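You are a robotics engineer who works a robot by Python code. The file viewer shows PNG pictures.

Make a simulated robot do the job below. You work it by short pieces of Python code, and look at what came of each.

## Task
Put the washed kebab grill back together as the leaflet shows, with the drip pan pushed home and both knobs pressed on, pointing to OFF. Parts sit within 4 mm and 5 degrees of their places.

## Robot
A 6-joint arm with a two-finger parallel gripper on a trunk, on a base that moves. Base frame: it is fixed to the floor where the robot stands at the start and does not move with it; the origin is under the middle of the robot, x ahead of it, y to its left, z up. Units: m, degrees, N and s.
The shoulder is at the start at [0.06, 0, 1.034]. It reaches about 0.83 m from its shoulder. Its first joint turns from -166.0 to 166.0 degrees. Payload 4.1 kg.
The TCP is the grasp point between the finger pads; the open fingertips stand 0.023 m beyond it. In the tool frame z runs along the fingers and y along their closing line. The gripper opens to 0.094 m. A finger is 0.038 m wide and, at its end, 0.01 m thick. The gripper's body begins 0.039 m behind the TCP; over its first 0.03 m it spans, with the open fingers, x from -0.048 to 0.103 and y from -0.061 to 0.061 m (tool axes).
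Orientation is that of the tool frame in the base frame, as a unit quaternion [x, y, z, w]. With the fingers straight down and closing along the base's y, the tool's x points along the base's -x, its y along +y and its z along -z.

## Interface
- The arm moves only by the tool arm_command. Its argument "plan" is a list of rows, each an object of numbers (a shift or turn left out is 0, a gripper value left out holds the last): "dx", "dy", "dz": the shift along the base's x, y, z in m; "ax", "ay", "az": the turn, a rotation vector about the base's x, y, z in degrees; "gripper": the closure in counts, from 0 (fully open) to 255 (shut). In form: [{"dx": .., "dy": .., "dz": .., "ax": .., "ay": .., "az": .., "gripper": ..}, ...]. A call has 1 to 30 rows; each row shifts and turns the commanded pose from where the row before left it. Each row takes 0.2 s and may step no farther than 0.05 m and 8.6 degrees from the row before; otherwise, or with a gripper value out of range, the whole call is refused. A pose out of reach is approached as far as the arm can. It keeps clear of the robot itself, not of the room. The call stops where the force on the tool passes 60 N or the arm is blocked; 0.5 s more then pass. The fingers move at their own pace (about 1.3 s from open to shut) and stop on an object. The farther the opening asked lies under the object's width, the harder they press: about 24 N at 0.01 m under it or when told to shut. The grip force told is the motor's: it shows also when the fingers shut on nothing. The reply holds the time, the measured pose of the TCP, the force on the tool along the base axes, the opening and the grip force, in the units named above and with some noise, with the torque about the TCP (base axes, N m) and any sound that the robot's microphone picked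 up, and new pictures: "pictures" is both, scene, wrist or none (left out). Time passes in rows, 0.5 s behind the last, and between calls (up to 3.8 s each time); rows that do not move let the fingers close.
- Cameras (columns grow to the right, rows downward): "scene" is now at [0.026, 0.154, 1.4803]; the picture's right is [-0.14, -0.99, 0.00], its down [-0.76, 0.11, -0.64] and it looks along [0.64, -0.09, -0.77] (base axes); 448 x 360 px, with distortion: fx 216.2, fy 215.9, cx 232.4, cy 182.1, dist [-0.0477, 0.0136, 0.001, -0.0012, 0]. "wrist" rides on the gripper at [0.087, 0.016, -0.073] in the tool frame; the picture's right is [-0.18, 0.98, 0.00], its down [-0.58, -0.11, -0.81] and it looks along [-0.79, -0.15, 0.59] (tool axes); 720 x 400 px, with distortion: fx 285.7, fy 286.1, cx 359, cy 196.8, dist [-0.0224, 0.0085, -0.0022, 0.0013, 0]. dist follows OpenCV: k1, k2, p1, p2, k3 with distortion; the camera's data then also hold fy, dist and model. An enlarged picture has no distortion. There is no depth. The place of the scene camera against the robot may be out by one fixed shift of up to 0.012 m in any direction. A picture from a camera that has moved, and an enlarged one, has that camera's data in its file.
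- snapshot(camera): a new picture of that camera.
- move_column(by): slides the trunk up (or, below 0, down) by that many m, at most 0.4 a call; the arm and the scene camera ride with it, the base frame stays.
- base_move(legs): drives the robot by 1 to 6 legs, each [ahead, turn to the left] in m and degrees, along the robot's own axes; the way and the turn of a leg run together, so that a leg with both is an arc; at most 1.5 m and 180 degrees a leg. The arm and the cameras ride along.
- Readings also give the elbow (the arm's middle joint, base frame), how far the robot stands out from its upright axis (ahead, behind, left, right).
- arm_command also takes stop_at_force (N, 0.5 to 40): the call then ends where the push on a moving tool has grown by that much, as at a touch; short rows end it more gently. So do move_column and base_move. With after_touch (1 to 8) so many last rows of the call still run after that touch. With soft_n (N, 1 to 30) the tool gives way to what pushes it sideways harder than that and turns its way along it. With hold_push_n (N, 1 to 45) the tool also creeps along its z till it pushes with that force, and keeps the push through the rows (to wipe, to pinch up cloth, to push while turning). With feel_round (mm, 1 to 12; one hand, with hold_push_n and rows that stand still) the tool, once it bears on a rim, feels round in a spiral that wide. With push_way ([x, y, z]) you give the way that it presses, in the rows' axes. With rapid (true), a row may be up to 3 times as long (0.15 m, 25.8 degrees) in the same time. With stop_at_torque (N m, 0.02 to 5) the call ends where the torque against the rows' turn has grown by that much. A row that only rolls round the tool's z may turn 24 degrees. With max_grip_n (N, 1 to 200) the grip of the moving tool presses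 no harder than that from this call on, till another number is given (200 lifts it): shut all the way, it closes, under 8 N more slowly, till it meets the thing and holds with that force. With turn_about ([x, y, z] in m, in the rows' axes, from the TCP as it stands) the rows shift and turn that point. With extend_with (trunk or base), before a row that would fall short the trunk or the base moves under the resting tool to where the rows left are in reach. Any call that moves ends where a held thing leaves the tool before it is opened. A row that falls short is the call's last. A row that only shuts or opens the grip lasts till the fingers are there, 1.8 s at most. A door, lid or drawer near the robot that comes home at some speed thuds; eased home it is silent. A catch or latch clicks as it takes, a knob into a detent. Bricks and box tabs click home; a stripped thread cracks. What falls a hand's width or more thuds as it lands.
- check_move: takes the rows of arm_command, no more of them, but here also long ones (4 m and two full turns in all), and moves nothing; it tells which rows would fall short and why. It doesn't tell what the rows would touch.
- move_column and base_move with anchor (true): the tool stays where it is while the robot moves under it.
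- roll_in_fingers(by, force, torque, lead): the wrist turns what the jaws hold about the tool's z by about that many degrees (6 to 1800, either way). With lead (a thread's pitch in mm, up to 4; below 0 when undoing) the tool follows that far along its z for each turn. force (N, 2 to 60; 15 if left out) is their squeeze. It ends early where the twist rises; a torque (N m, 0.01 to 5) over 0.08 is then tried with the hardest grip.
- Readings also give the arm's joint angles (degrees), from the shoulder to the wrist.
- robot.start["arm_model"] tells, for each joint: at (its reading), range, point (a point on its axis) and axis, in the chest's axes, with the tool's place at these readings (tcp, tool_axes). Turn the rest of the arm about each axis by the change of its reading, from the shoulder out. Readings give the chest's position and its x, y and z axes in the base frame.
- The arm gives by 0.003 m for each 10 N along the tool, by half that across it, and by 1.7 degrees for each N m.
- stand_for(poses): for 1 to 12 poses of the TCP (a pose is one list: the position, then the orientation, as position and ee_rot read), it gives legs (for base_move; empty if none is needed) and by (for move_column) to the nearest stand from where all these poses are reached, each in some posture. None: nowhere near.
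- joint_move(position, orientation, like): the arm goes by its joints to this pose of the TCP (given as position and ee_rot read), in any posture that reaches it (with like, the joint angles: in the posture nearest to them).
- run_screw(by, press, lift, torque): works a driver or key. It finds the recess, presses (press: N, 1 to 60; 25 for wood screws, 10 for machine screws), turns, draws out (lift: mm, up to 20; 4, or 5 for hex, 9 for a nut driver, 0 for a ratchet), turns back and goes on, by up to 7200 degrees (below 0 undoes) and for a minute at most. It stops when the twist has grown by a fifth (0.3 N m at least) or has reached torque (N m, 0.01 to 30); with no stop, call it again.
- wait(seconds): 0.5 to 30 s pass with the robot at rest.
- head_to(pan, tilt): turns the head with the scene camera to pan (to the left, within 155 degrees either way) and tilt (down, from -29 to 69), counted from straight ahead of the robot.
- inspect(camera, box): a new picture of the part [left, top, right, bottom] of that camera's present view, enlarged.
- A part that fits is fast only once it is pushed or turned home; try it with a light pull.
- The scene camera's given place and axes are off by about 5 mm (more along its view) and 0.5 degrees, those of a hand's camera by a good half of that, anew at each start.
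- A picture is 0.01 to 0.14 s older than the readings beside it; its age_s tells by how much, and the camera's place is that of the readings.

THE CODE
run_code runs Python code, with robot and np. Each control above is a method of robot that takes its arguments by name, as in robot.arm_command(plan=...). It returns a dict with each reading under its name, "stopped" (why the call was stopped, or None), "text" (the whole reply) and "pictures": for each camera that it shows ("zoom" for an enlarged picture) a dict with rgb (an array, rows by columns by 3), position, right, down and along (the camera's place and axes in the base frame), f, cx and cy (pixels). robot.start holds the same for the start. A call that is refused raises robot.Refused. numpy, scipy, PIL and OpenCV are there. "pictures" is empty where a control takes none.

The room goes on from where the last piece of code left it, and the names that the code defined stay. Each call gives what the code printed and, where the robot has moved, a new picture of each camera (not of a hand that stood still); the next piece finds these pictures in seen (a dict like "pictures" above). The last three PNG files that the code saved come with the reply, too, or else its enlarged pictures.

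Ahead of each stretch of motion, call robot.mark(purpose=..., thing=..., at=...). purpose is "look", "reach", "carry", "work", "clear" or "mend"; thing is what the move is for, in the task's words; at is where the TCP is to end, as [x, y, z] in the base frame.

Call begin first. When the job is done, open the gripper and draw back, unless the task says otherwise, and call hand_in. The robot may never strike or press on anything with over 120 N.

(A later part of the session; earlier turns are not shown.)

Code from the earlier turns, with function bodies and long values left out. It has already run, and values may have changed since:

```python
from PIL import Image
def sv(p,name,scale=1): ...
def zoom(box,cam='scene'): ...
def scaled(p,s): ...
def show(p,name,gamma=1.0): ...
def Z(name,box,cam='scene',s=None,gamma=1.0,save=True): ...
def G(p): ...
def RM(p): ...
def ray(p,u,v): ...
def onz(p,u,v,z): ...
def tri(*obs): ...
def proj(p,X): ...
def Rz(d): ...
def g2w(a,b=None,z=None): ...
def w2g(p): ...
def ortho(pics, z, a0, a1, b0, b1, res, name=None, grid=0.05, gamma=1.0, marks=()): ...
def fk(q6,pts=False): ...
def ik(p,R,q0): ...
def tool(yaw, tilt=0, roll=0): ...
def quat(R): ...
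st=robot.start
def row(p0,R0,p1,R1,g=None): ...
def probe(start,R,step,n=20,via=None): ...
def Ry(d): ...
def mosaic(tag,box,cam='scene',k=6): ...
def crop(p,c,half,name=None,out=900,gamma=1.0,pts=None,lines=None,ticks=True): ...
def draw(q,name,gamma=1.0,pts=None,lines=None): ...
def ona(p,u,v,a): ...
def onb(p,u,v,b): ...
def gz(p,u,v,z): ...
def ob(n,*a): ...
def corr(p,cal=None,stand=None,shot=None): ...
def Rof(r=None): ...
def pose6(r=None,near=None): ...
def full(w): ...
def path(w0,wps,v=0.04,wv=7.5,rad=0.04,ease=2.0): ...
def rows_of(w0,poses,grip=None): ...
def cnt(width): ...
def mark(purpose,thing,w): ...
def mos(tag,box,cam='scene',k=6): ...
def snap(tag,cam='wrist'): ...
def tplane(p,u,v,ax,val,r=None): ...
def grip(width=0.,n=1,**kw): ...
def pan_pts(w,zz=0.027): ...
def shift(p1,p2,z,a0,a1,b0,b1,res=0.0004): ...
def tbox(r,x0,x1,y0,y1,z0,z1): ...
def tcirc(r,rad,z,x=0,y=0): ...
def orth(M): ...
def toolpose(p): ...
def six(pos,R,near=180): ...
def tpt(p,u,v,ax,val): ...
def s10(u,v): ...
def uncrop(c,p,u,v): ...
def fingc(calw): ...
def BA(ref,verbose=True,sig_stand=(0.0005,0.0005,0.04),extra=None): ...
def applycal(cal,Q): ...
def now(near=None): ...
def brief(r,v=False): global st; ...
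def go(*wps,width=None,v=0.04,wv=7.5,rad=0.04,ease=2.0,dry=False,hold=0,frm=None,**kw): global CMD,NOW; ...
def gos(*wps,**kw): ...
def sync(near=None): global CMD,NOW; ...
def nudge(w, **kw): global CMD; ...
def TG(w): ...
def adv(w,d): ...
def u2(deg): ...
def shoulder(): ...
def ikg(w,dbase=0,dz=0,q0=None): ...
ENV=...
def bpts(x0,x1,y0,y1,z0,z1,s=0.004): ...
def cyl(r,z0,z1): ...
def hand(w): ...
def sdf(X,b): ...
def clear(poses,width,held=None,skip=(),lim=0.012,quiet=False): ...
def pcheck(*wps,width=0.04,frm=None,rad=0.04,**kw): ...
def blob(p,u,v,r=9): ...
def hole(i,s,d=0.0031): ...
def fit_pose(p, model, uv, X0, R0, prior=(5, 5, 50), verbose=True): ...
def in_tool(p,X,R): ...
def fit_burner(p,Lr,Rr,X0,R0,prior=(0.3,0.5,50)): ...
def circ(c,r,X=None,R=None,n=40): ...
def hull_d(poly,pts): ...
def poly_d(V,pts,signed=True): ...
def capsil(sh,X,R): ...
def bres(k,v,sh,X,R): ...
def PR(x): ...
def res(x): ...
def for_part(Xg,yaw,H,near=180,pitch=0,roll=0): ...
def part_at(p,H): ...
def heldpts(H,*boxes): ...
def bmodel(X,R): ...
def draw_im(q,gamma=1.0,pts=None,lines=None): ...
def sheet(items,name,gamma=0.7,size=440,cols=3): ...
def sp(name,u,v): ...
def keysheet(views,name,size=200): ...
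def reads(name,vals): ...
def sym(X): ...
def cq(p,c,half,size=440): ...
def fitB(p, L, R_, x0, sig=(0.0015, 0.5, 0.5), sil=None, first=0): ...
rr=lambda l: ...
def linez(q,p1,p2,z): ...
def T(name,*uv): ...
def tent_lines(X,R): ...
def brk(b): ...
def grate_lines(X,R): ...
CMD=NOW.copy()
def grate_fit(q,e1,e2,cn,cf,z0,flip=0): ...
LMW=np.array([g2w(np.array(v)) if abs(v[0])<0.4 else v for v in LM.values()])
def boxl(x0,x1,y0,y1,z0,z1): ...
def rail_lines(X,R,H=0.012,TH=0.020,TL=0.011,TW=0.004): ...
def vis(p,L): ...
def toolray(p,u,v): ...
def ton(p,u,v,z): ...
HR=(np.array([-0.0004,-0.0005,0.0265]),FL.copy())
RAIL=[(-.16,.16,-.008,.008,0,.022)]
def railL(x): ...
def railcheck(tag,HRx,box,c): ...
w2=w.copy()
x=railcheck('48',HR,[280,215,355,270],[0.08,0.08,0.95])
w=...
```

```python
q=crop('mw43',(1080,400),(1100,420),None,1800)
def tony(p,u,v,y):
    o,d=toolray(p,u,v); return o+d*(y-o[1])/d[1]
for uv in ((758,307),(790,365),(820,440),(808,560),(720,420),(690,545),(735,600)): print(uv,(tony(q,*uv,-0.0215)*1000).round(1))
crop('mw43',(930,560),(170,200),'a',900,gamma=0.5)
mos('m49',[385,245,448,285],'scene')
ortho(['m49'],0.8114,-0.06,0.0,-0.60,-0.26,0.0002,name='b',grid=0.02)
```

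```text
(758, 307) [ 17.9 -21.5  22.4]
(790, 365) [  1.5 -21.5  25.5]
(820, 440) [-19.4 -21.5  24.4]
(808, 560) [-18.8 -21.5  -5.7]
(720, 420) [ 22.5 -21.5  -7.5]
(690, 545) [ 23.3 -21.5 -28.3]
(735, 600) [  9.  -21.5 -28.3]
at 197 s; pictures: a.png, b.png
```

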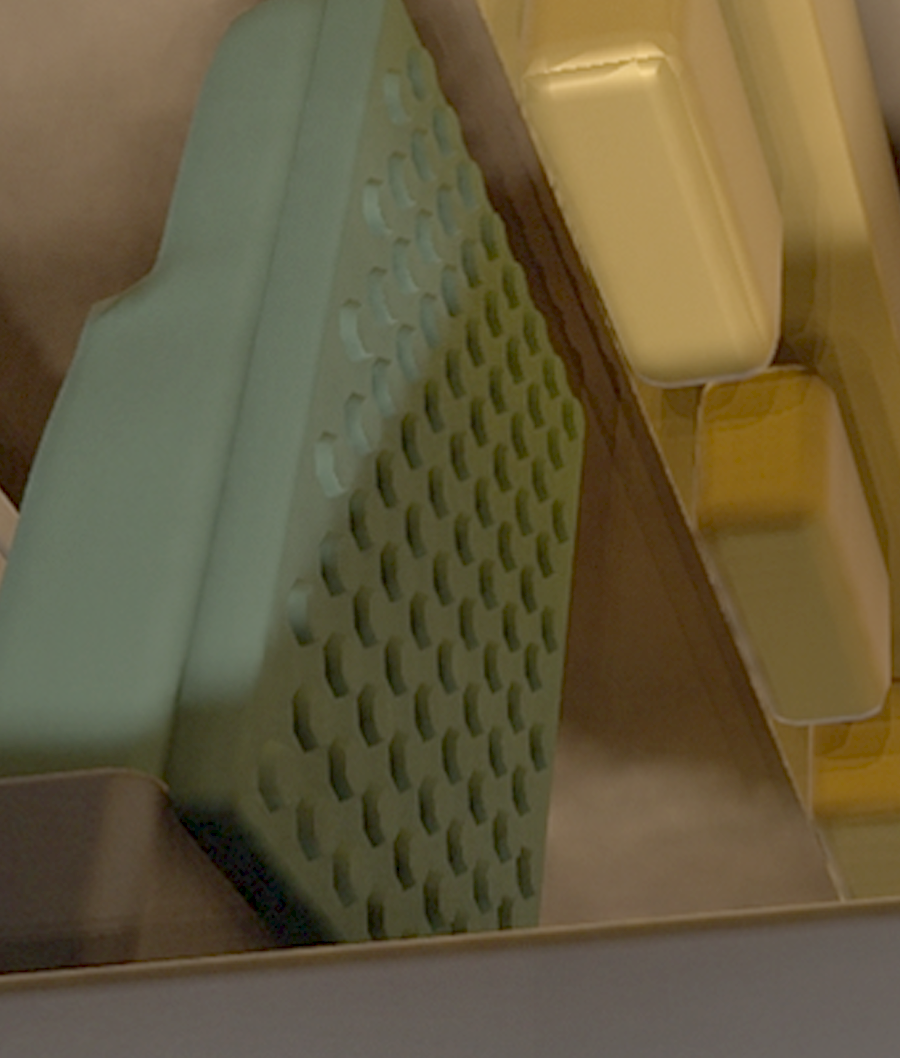

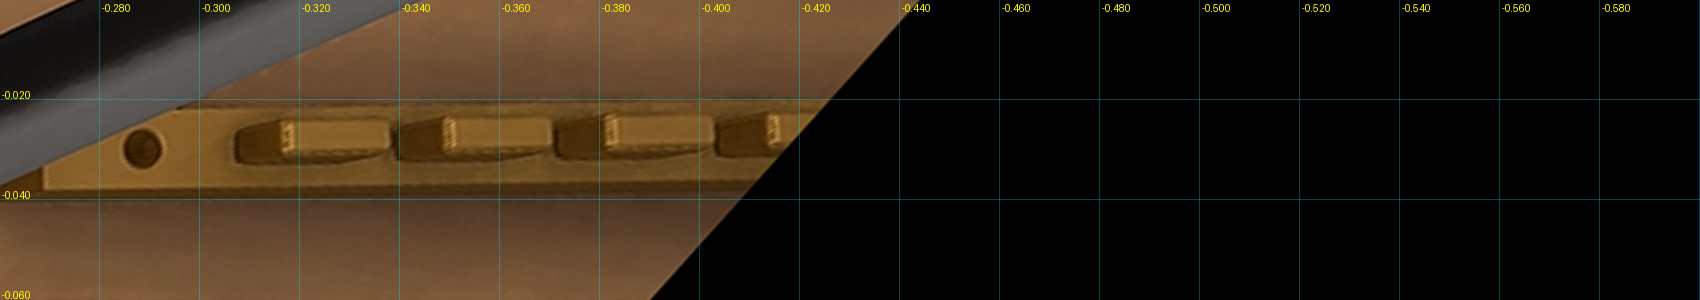

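```python
ENV['railF']=(0.071,0.088,-0.163,0.158,0.9325,0.956)
w0=CMD.copy(); w0[2]-=0.0017
w1=w0.copy(); w1[2]=1.02; w1[1]-=0.004; w1[3]=92
w2=np.array([0.04,-0.2,1.03,185,10,0]); w3=np.array([-0.0277,-0.395,0.925,266,28,0]); w4=np.array([-0.0277,-0.4285,0.838,270.8,30,0])
wps=[w1,w2,w3,w4]
c=pcheck(*wps,width=0.042,frm=w0,rad=0.05)
ok=go(*wps,dry=True,rad=0.05,wv=8)
print(go(*wps,np.array([-0.0277,-0.433,0.828,270.8,30,0]),dry=True,rad=0.05,wv=8))
```

```text
clearance mm: [('finger', 'railB', np.float64(8.1), [-0.028, -0.428, 0.838]), ('finger', 'table', np.float64(10.0), [-0.028, -0.428, 0.838]), ('finger', 'railF', np.float64(10.4), [0.077, -0.005, 0.976])]
27 rows; every row is in reach
28 rows; every row is in reach
True
at 197 s; pictures: scene, wrist
```

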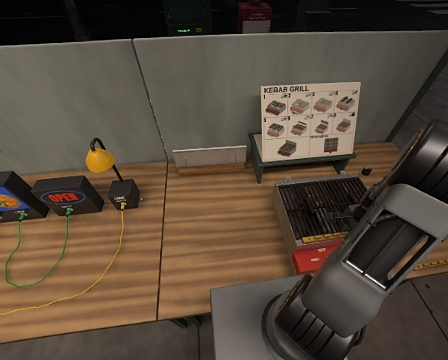

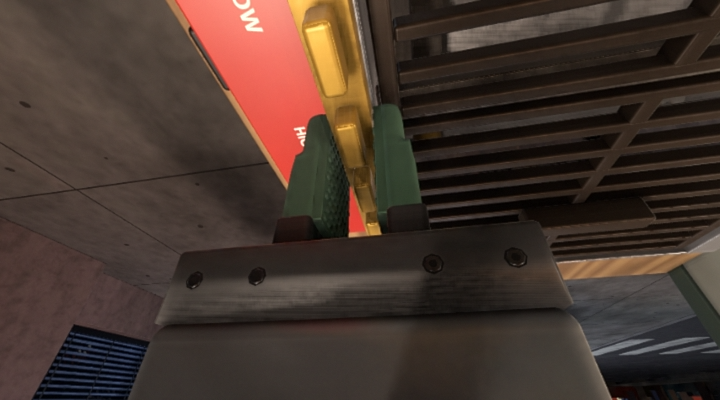

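```python
mark('carry','skewer rail',w0)
r=go(w0,v=0.002,ease=0)
mark('clear','skewer rail',w1)
grip(0.042)
mark('reach','skewer rail',w4)
r=go(*wps,width=0.042,rad=0.05,wv=8,v=0.035,ease=2.5,hold=2)
mos('mw50',[0,0,720,400],'wrist',3); mos('m50',[250,160,448,290],'scene')
crop('mw50',(1080,400),(1100,420),'a',1800,gamma=0.7)
crop('m50',g2w(np.array([0.1,0.0,0.94])),(400,300),'b',1500,gamma=0.7,pts=LMW)
```

```text
t 197.4 | F [-0.3, -0.4, 2.4] T [0.02, 0.01, 0.05] open 0.0158 grip 24.2 | base [-0.2099  0.2686] h -0.1 z 1.1432 q [50.4, 24.0, 126.6, 0.3, 29.4, 39.6]
   >> stops so far: 1, the hardest at 68 N
   at [ 0.0775 -0.0039  0.9613 89.7432  0.1687 -0.1439] err mm [ 0.  -0.1  1.7]
t 198.8 | F [0.6, -0.9, -0.3] T [0.0, 0.0, -0.02] open 0.0415 grip 0.1 | base [-0.2099  0.2686] h -0.1 z 1.1431 q [50.4, 23.9, 126.7, 0.3, 29.3, 39.6]
   >> mean force: [-0.15, -0.14, -0.69]
   >> stops so far: 1, the hardest at 68 N
t 205.0 | F [-0.3, -0.3, -0.3] T [-0.04, -0.02, -0.04] open 0.0415 grip 0.1 | base [-0.2099  0.2686] h -0.1 z 1.143 q [78.8, 85.7, 34.6, -10.1, 30.5, -162.2]
   >> mean force: [0.08, -0.4, 0.03]
   >> stops so far: 1, the hardest at 68 N
   at [ -0.0286  -0.4287   0.8383 270.7173  29.8587   0.1052] err mm [-0.9 -0.2  0.3]
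at 205 s; pictures: scene, wrist, a.png, b.png
```

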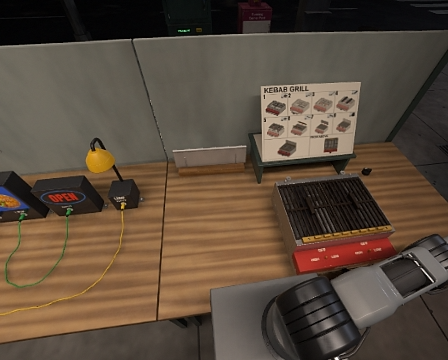

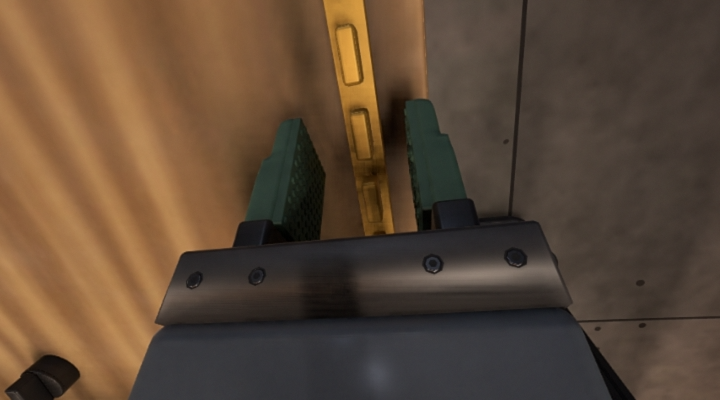

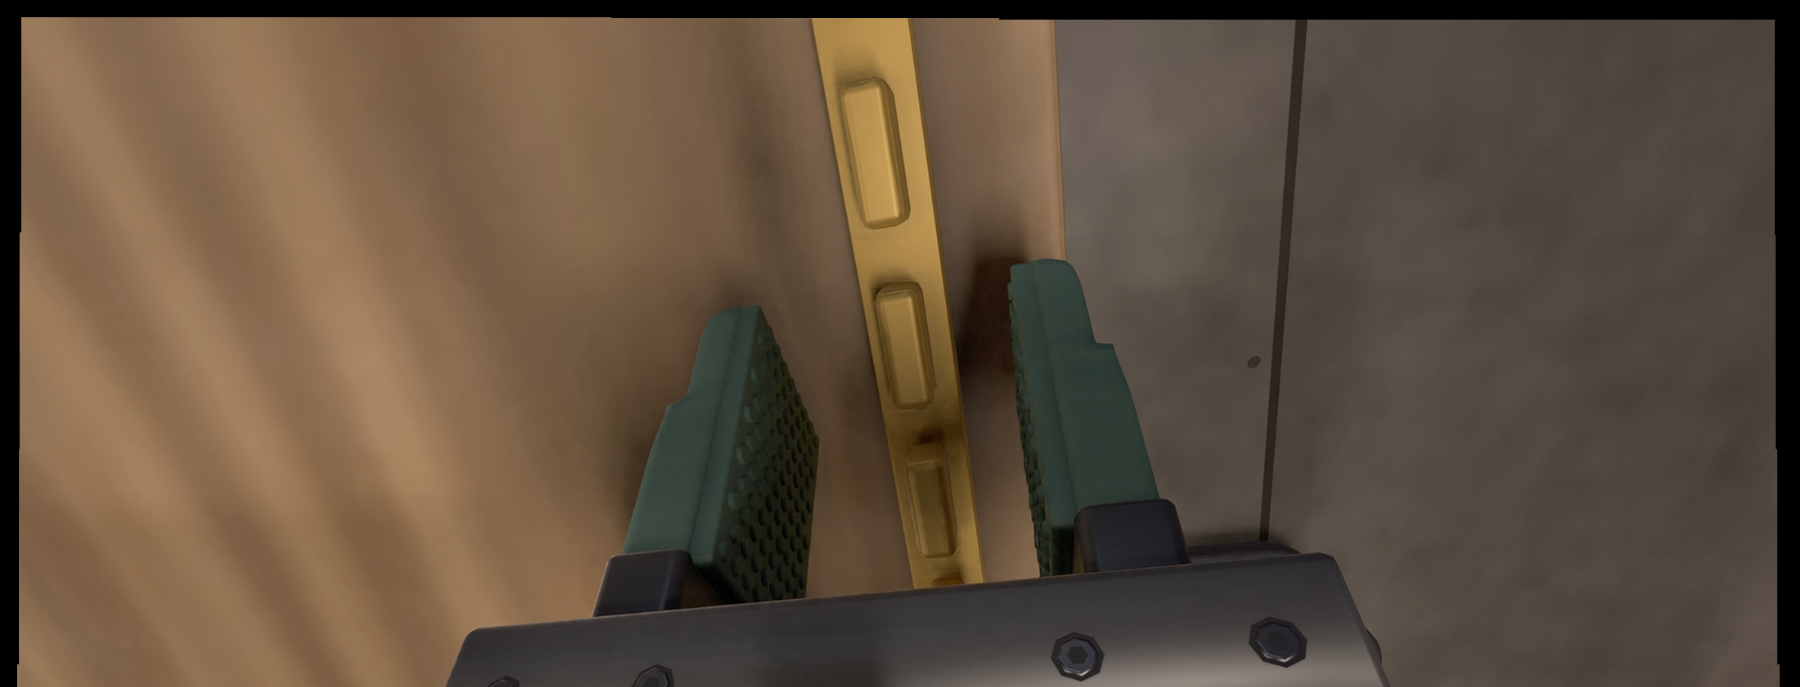

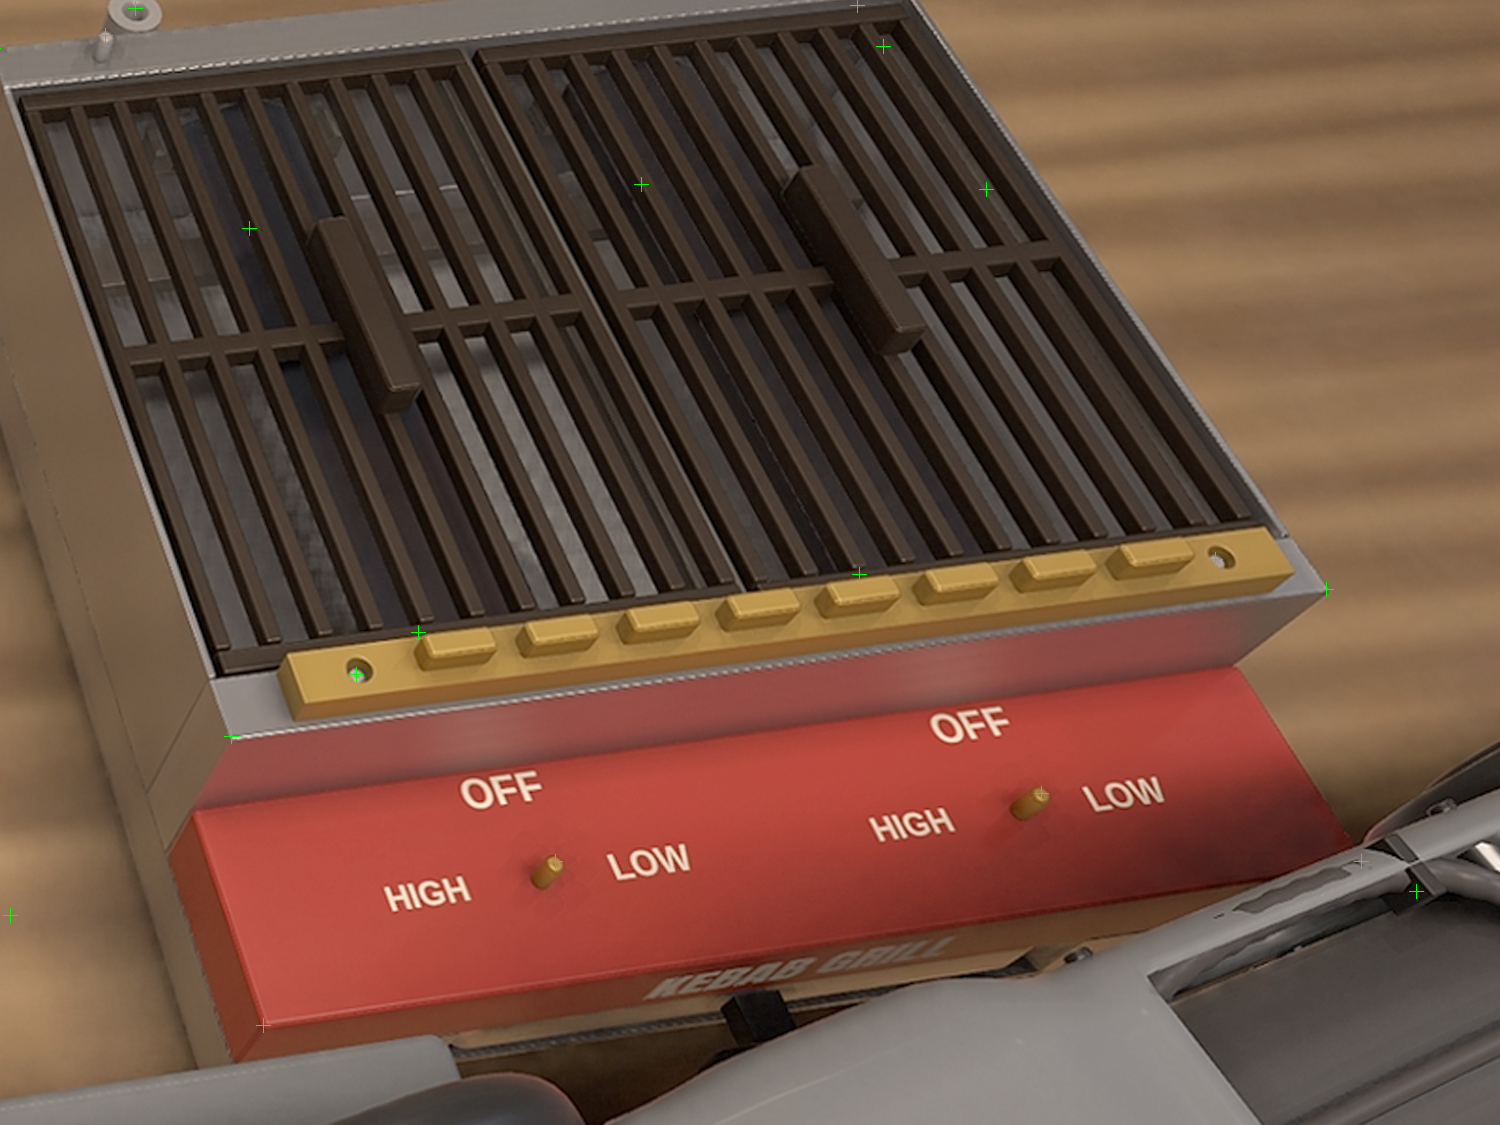

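```python
def railfit(q,teeth,e1,e2,z0):
    zs=np.arange(z0-0.006,z0+0.006,0.0001); best=None
    for z in zs:
        c=np.array([(gz(q,*a,z)+gz(q,*b,z))/2 for a,b in teeth]); p=np.linalg.norm(c[0]-c[-1])/(len(c)-1)
        if best is None or abs(p-0.032)<best[0]: best=(abs(p-0.032),z,c)
    _,z,c=best; A,B,a1=linez(q,*e1,z-0.0095); C,D,a2=linez(q,*e2,z-0.0095)
    print('teeth top z',round(z,4),c,'\nedges',A,B,a1,C,D,a2)
    return z,c,(A+B+C+D)/4,(a1+a2)/2
railfit('a',[((864,82),(882,226)),((896,287),(912,407)),((924,458),(937,557))],((812,18),(915,588)),((911,18),(984,583)),0.821)
x=np.array([-0.0285,-0.4285,0.7986,90.8,0,0])
crop('mw50',(1080,380),(300,380),'c',1000,gamma=0.7,lines=vis('mw50',railL(x)))
```

```text
teeth top z 0.8202 [[-0.0289 -0.475   0.8202]
 [-0.0294 -0.4433  0.8202]
 [-0.03   -0.411   0.8202]] 
edges [-0.0211 -0.4972  0.8107] [-0.0228 -0.3873  0.8107] 0.93 [-0.0371 -0.4945  0.8107] [-0.0385 -0.3872  0.8107] 0.7
at 205 s; pictures: c.png
```

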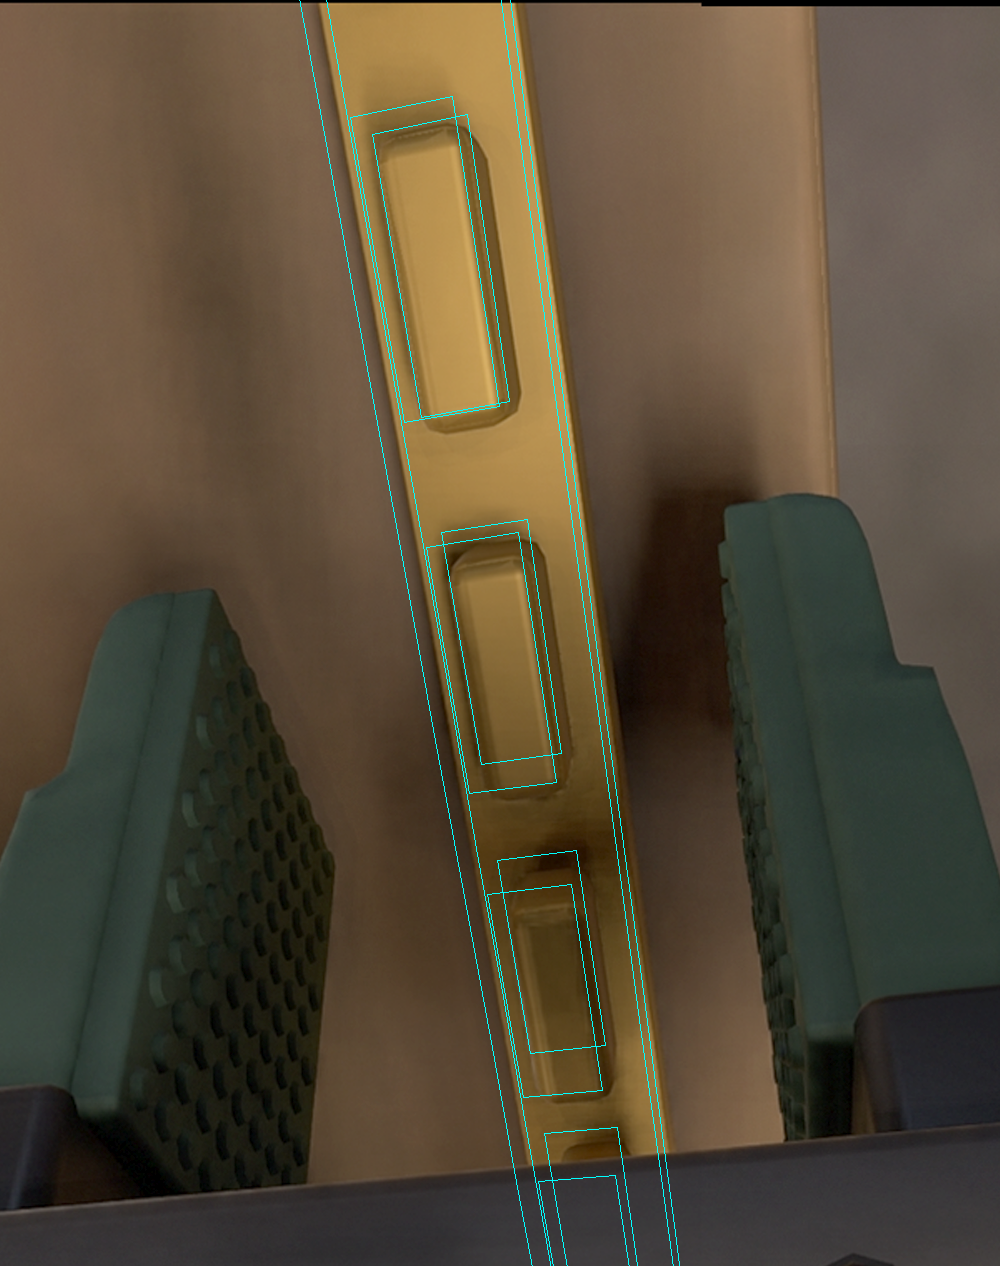

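```python
w=CMD+np.array([-0.0014,0.0016,-0.0078,0,0,0])
r=go(w,v=0.003,ease=0,stop_at_force=5)
grip(0.0,n=2)
mos('mw51',[0,0,720,400],'wrist',3)
crop('mw51',(1080,380),(300,380),'c',1000,gamma=0.7)
print(now(270))
```

```text
t 206.0 | F [0.6, 0.1, 0.2] T [-0.01, -0.01, -0.01] open 0.0415 grip 0.0 | base [-0.2099  0.2686] h -0.1 z 1.143 q [78.9, 86.9, 33.9, -10.1, 30.2, -162.2]
   >> stops so far: 1, the hardest at 68 N
   at [ -0.0293  -0.4277   0.8306 270.7247  29.8914   0.1123] err mm [-0.2 -0.8  0.4]
t 207.4 | F [-0.1, -0.4, 0.5] T [-0.02, 0.01, 0.02] open 0.0155 grip 24.1 | base [-0.2099  0.2686] h -0.1 z 1.143 q [79.0, 87.0, 33.6, -10.0, 30.3, -162.3]
   >> mean force: [0.08, 0.03, 0.2]
   >> stops so far: 1, the hardest at 68 N
[ -0.0294  -0.4279   0.8304 270.7491  29.8905   0.1072]
at 207 s; pictures: scene, wrist, c.png
```

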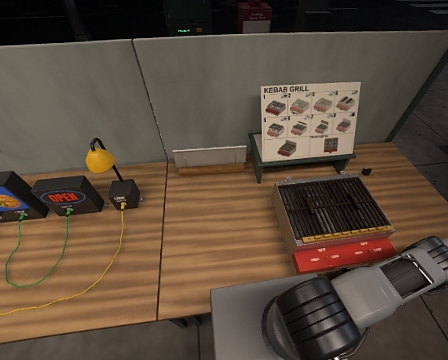

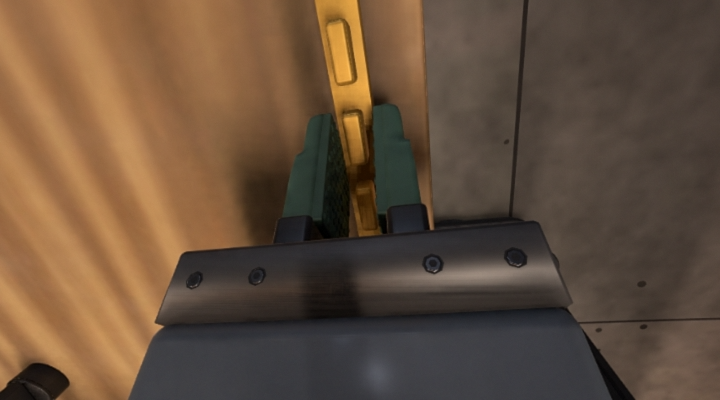

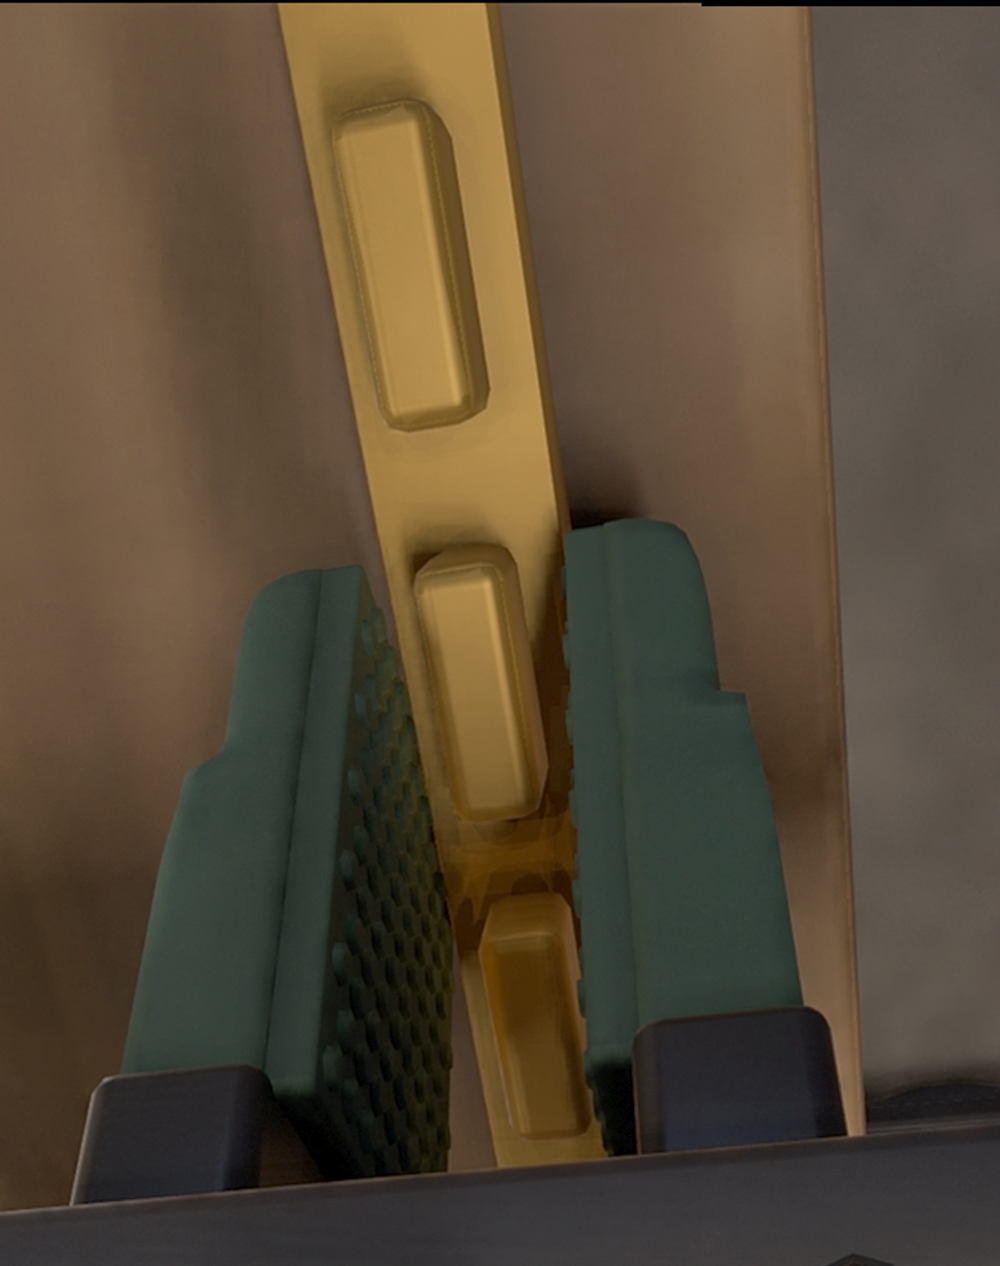

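```python
z,c,m,hd=railfit('c',[((378,107),(428,424)),((460,564),(500,818)),((520,924),(548,1135))],((277,5),(498,1166)),((487,5),(556,520)),0.820)
A,B,a1=linez('c',(277,5),(498,1166),z-0.0095)
cb=c[:,1].mean()+0.016; ca=A[0]+(B[0]-A[0])*(cb-A[1])/(B[1]-A[1])-0.008
x=np.array([ca,cb,z-0.0223,90+a1,0,0]); print(x)
HR2=in_tool('mw51',*PR(x)); print(HR2)
crop('mw51',(1080,380),(300,380),'a',1000,gamma=0.7,lines=vis('mw51',railL(x)))
ENV.pop('railB',None)
wB=for_part((0.33355,-0.0026,0.9325),89.9,HR2,near=270); print(wB,ikg(wB))
sync(270)
w1=CMD.copy(); w1[2]+=0.04; w1[1]+=0.003
w2=np.array([0.01,-0.385,1.0,270.5,30,0]); w3=np.array([0.22,-0.13,1.025,270,30,0]); w4=wB.copy(); w4[2]=1.012; w4[:2]-=[0.006,0.006]; w5=wB.copy(); w5[2]+=0.016
wps=[w1,w2,w3,w4,w5]
c=pcheck(*wps,width=0.016,held=heldpts(HR2,*RAIL),skip=(('held','table'),('finger','table')),rad=0.04)
ok=go(*wps,dry=True,rad=0.04)
for w in path(CMD,wps,0.06,10,0.04,0): print(w[:3].round(2),ikg(w)[0].round(0))
```

```text
teeth top z 0.8203 [[-0.0277 -0.4752  0.8203]
 [-0.0286 -0.4429  0.8203]
 [-0.0287 -0.4112  0.8203]] 
edges [-0.0198 -0.4952  0.8108] [-0.0215 -0.3914  0.8108] 0.91 [-0.0356 -0.4925  0.8108] [-0.036  -0.4551  0.8108] 0.49
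[-0.0289 -0.4271  0.798  90.91    0.      0.    ]
(array([-0.0168, -0.0005,  0.0277]), array([[-0.867 ,  0.0024,  0.4983],
       [ 0.0019,  1.    , -0.0016],
       [-0.4983, -0.0005, -0.867 ]]))
[  0.333   -0.0034   0.9649 269.7391  29.8905   0.1072] (array([ 20.9901,  46.9379,  87.7914, -43.4833,  42.5974, -78.6035]), np.float64(1.3916026422610657e-08))
clearance mm: [('held', 'pinBL', np.float64(3.5), [0.333, -0.003, 0.981]), ('held', 'pinBR', np.float64(3.5), [0.333, -0.003, 0.981])]
20 rows; every row is in reach
[-0.02 -0.42  0.89] [  78.   74.   48.  -11.   28. -160.]
[-0.01 -0.4   0.94] [  77.   65.   58.  -13.   29. -157.]
[ 0.01 -0.38  0.99] [  74.   56.   65.  -15.   30. -153.]
[ 0.05 -0.34  1.  ] [  69.   49.   76.  -21.   28. -143.]
[ 0.08 -0.3   1.01] [  64.   44.   84.  -28.   27. -132.]
[ 0.12 -0.25  1.01] [  58.   40.   90.  -34.   28. -121.]
[ 0.16 -0.21  1.02] [  52.   38.   94.  -39.   30. -111.]
[ 0.19 -0.16  1.02] [  45.   36.   96.  -41.   32. -103.]
[ 0.23 -0.12  1.02] [ 38.  35.  97. -42.  36. -96.]
[ 0.27 -0.08  1.02] [ 32.  37.  95. -42.  39. -90.]
[ 0.31 -0.03  1.01] [ 25.  39.  92. -41.  43. -86.]
[ 0.33 -0.    0.98] [ 21.  45.  88. -42.  44. -80.]
at 207 s; pictures: scene, wrist, a.png
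```

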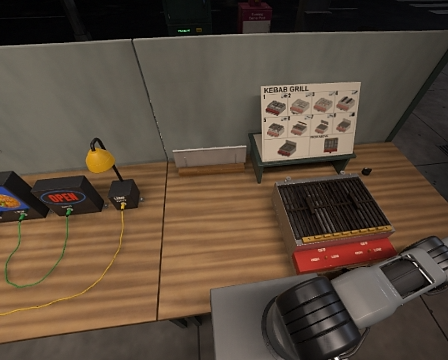

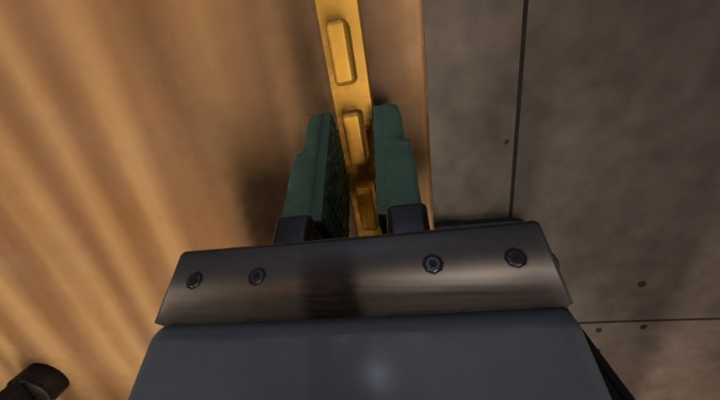

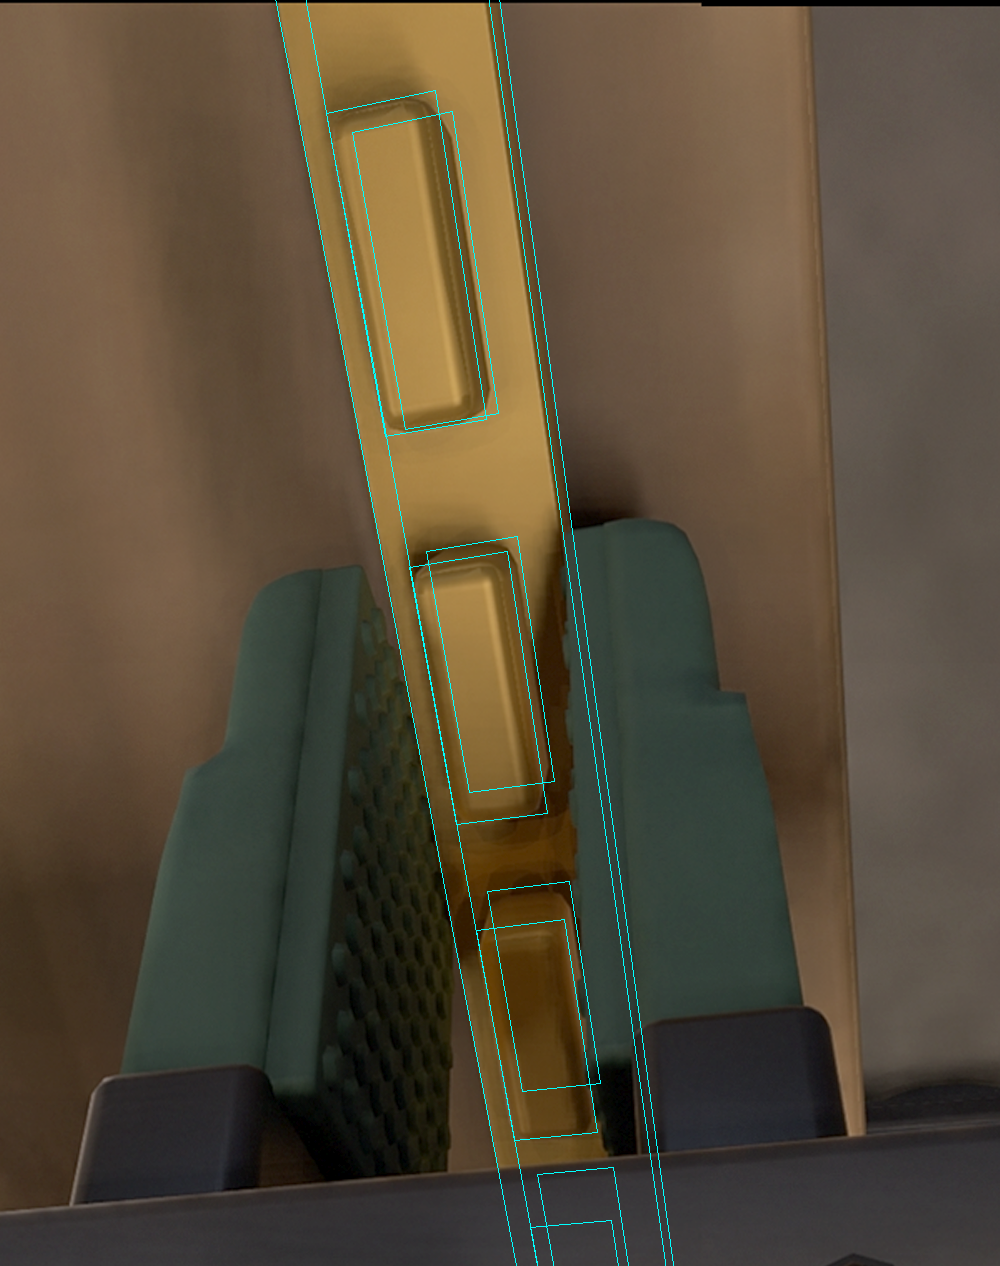

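```python
wps[-1][2]=wB[2]+0.018
mark('carry','skewer rail',wB)
r=go(*wps,rad=0.04,v=0.032,ease=2.5,hold=3)
mos('mw52',[0,0,720,400],'wrist',3); mos('m52',[262,160,375,205],'scene')
x=part_at('mw52',HR2); print(x)
rim=[g2w(np.linspace([a,-0.18,0.9325],[a,0.177,0.9325],60)) for a in (0.3235,0.343)]
crop('mw52',(1080,380),(400,380),'a',1200,gamma=0.7,lines=vis('mw52',railL(x)+rim))
crop('m52',g2w(np.array([0.333,0.05,0.95])),(190,80),'c',1700,gamma=0.7,pts=LMW)
```

```text
t 213.1 | F [-0.9, 0.0, -3.7] T [0.0, 0.02, -0.02] open 0.0155 grip 23.8 | base [-0.2099  0.2686] h -0.1 z 1.143 q [21.0, 45.0, 87.7, -41.9, 44.1, -80.7]
   >> mean force: [0.12, -0.09, -3.02]
   >> stops so far: 1, the hardest at 68 N
   at [  0.3315  -0.002    0.9833 269.7445  29.8066  -0.0421] err mm [-1.6  1.4  0.3]
[ 0.3319 -0.0012  0.9508 89.831  -0.0842  0.1294]
at 213 s; pictures: scene, wrist, a.png, c.png
```

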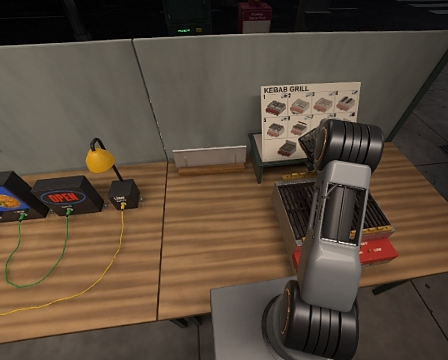

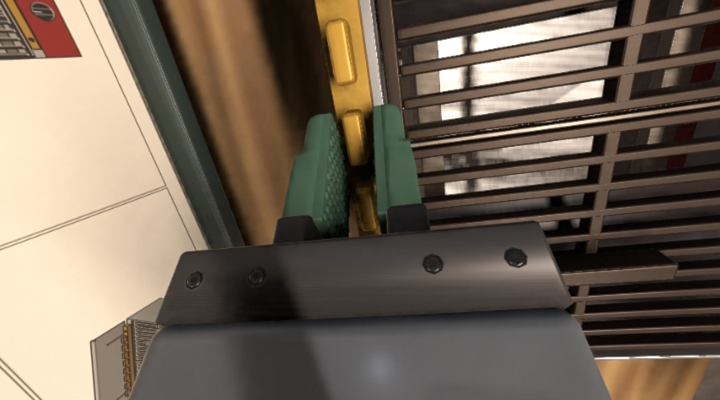

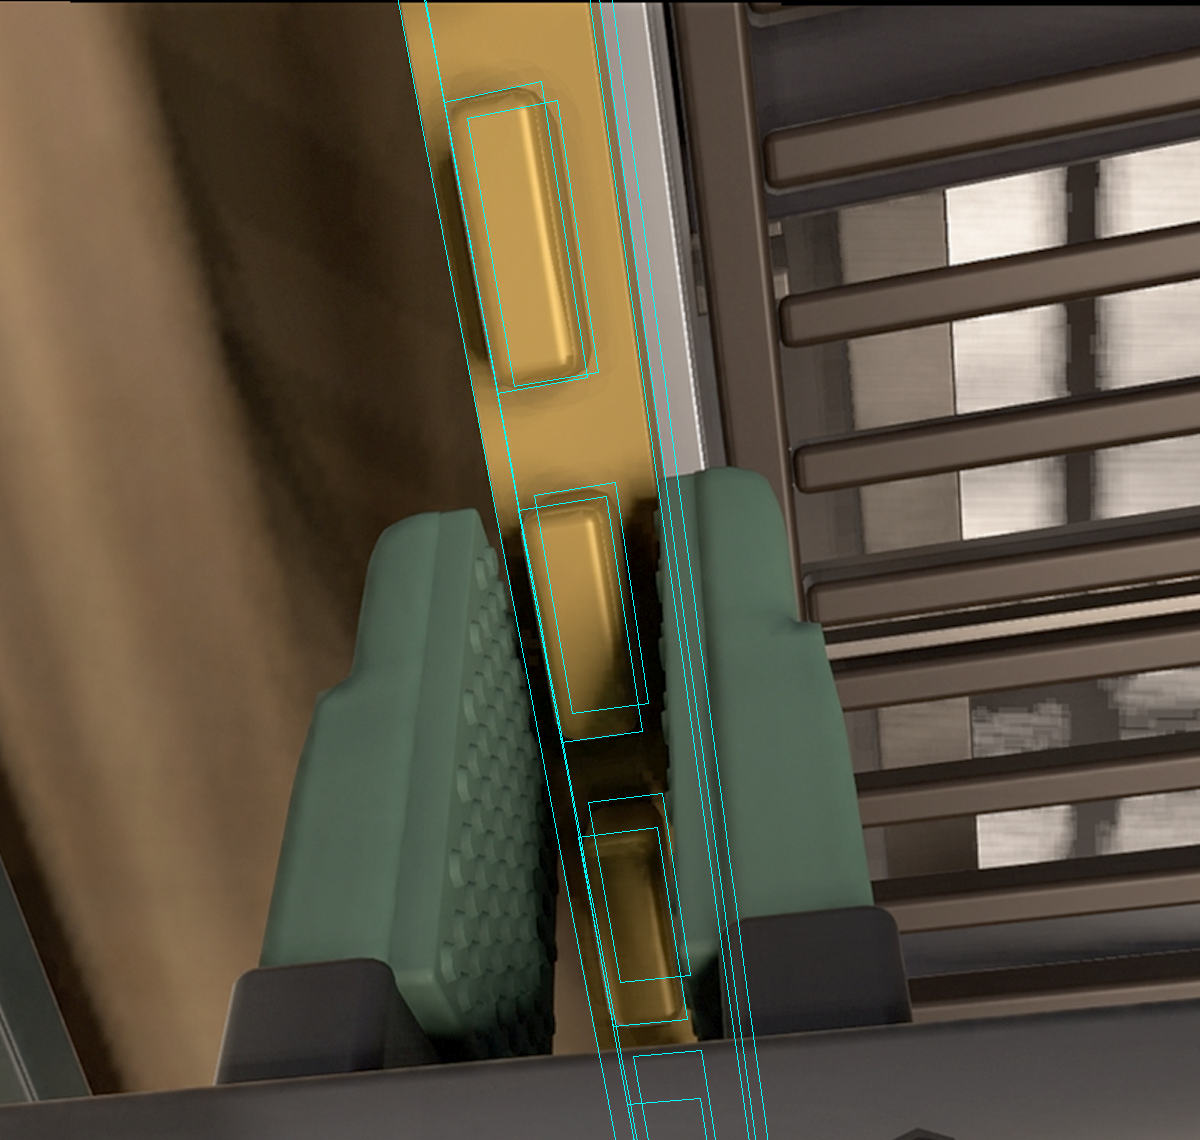

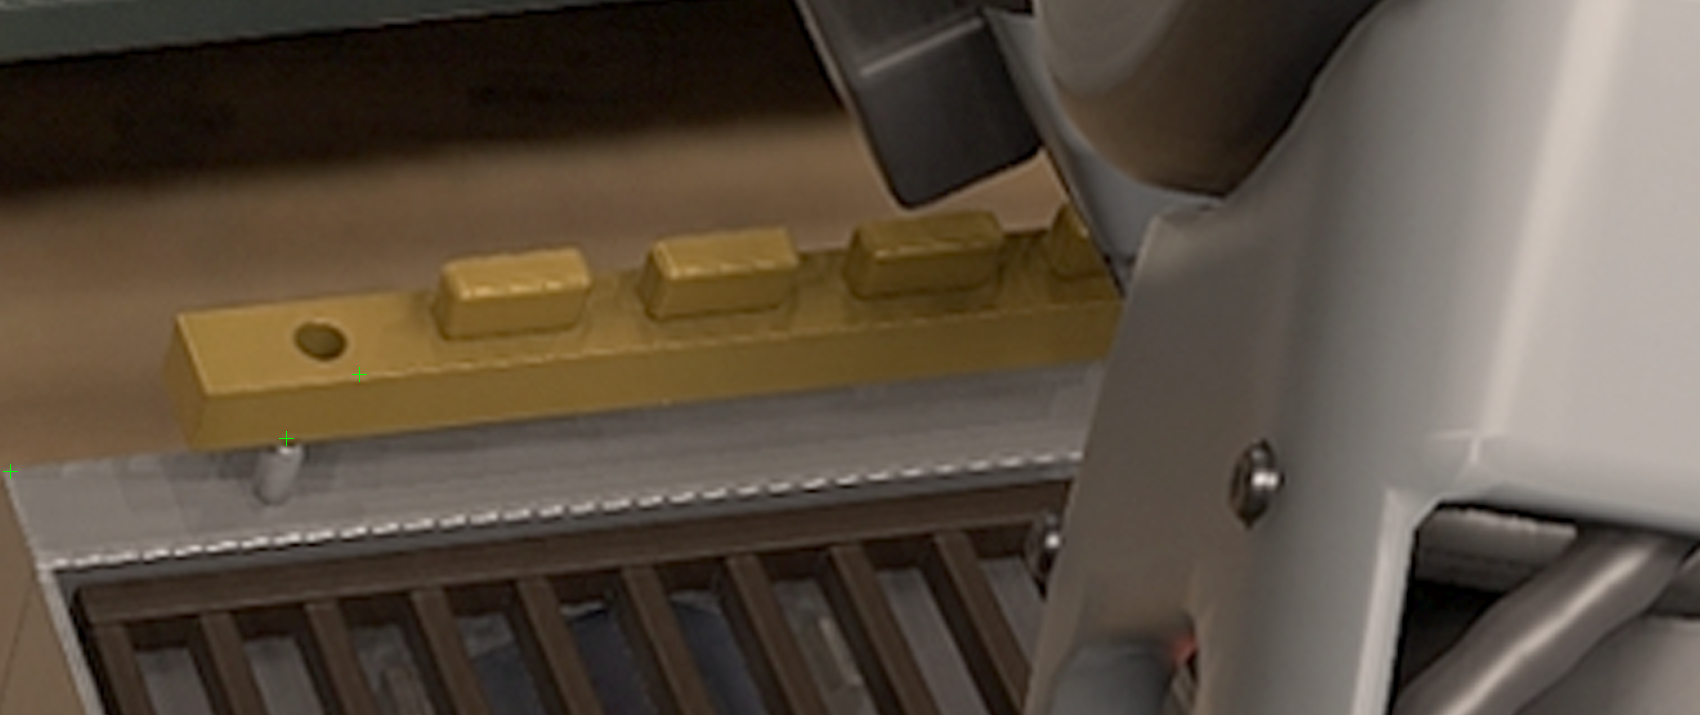

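```python
for dz in (-0.002,0,0.002):
    print(dz,'hole',gz('c',321,341,x[2]+0.0128+dz))
print('pin base',gz('c',274,490,0.9325),'pin top',gz('c',286,443,0.944))
print('rail near top edge',linez('c',(208,396),(1118,293),x[2]+0.0128),'\nrail low edge',linez('c',(190,452),(1105,357),x[2]),'\nrim',linez('c',(60,565),(1080,457),0.9325))
print('wrist rim',linez('a',(648,3),(705,468),0.9325))
print('wrist rail',linez('a',(402,3),(596,1048),x[2]+0.0128),linez('a',(588,3),(652,480),x[2]+0.0128))
A=ortho(['mw52'],0.9285,0.18,0.335,-0.08,0.06,0.0002,grid=0,gamma=0.8)
B=ortho(['m50'],0.9285,0.18,0.335,-0.08,0.06,0.0002,grid=0,gamma=0.6)
Image.fromarray(np.hstack([A,B])).save('d.png')
```

```text
-0.002 hole [0.3376 0.1343 0.9616]
0 hole [0.336  0.1352 0.9636]
0.002 hole [0.3343 0.1362 0.9656]
pin base [0.3332 0.137  0.9325] pin top [0.333  0.1376 0.944 ]
rail near top edge (array([0.3277, 0.1551, 0.9636]), array([0.329 , 0.0132, 0.9636]), 0.53) 
rail low edge (array([0.3278, 0.1554, 0.9508]), array([0.3273, 0.0119, 0.9508]), -0.2) 
rim (array([0.3233, 0.1736, 0.9325]), array([0.3228, 0.0118, 0.9325]), -0.18)
wrist rim (array([ 0.3199, -0.0716,  0.9325]), array([ 0.3202, -0.0248,  0.9325]), -0.29)
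wrist rail (array([ 0.3395, -0.0694,  0.9636]), array([0.3403, 0.0342, 0.9636]), -0.45) (array([ 0.324 , -0.0665,  0.9636]), array([ 0.3244, -0.0279,  0.9636]), -0.59)
at 213 s; pictures: d.png
```

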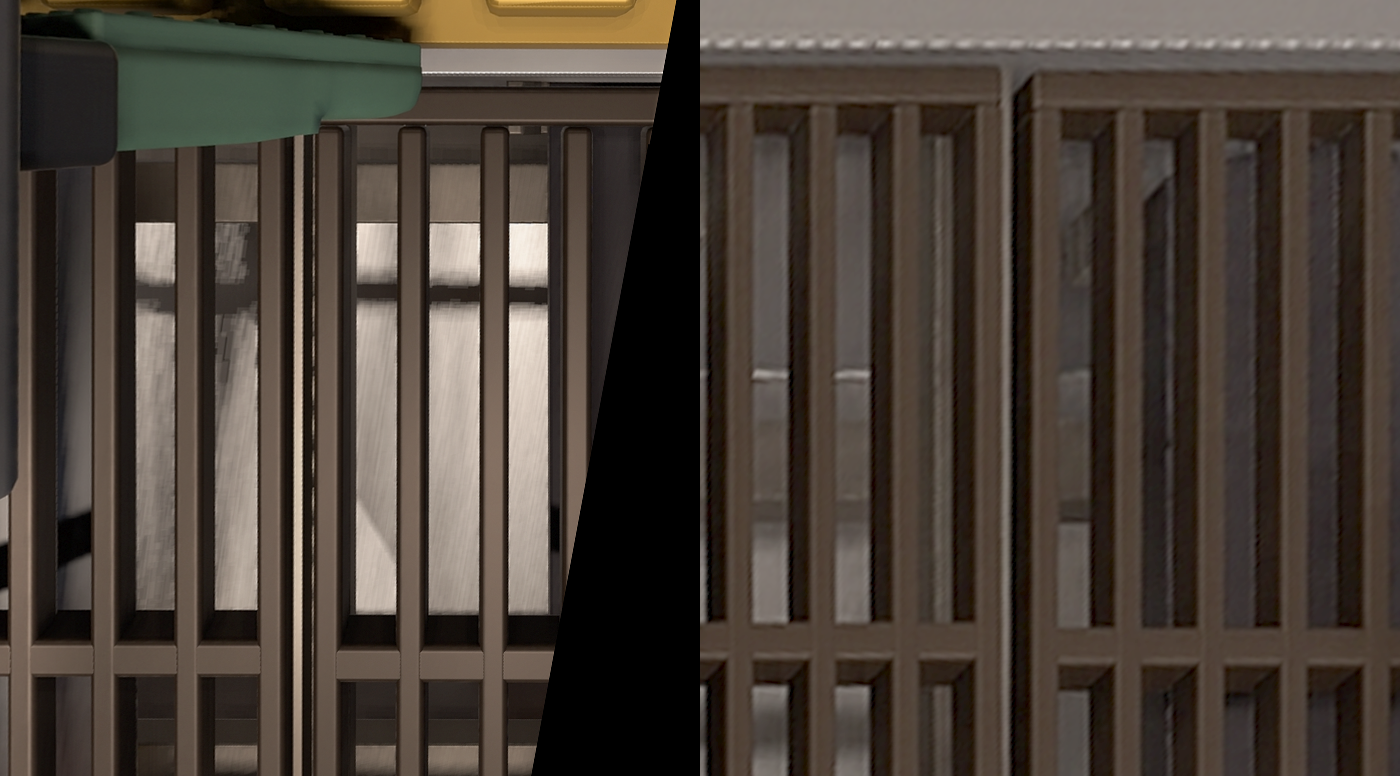

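```python
w=CMD+np.array([-0.0023,0.0020,-0.005,0.1,0,0])
r=go(w,v=0.003,ease=0,hold=2,stop_at_force=4)
def railcheck2(tag):
    mos('mw'+tag,[200,0,520,260],'wrist',3); mos('m'+tag,[262,160,330,205],'scene')
    x=part_at('mw'+tag,HR2); print(x)
    crop('m'+tag,g2w(np.array([0.333,0.08,0.95])),(130,60),'c',1700,gamma=0.7,pts=LMW)
    ortho(['mw'+tag],0.9325,0.30,0.345,-0.08,0.04,0.0001,grid=0.005,gamma=0.8,name='a')
    return x
x=railcheck2('53')
```

```text
t 214.1 | F [0.0, -0.5, -3.5] T [-0.03, 0.03, 0.03] open 0.0155 grip 24.1 | base [-0.2099  0.2686] h -0.1 z 1.143 q [20.9, 45.1, 88.6, -42.6, 43.4, -79.6]
   >> mean force: [-0.22, 0.3, -3.5]
   >> stops so far: 1, the hardest at 68 N
   at [  0.3311  -0.0015   0.9781 269.7528  29.9083   0.1466] err mm [ 0.4 -0.2  0.2]
[ 0.3317 -0.0008  0.9457 89.9334  0.0179 -0.0341]
at 214 s; pictures: scene, wrist, c.png, a.png
```

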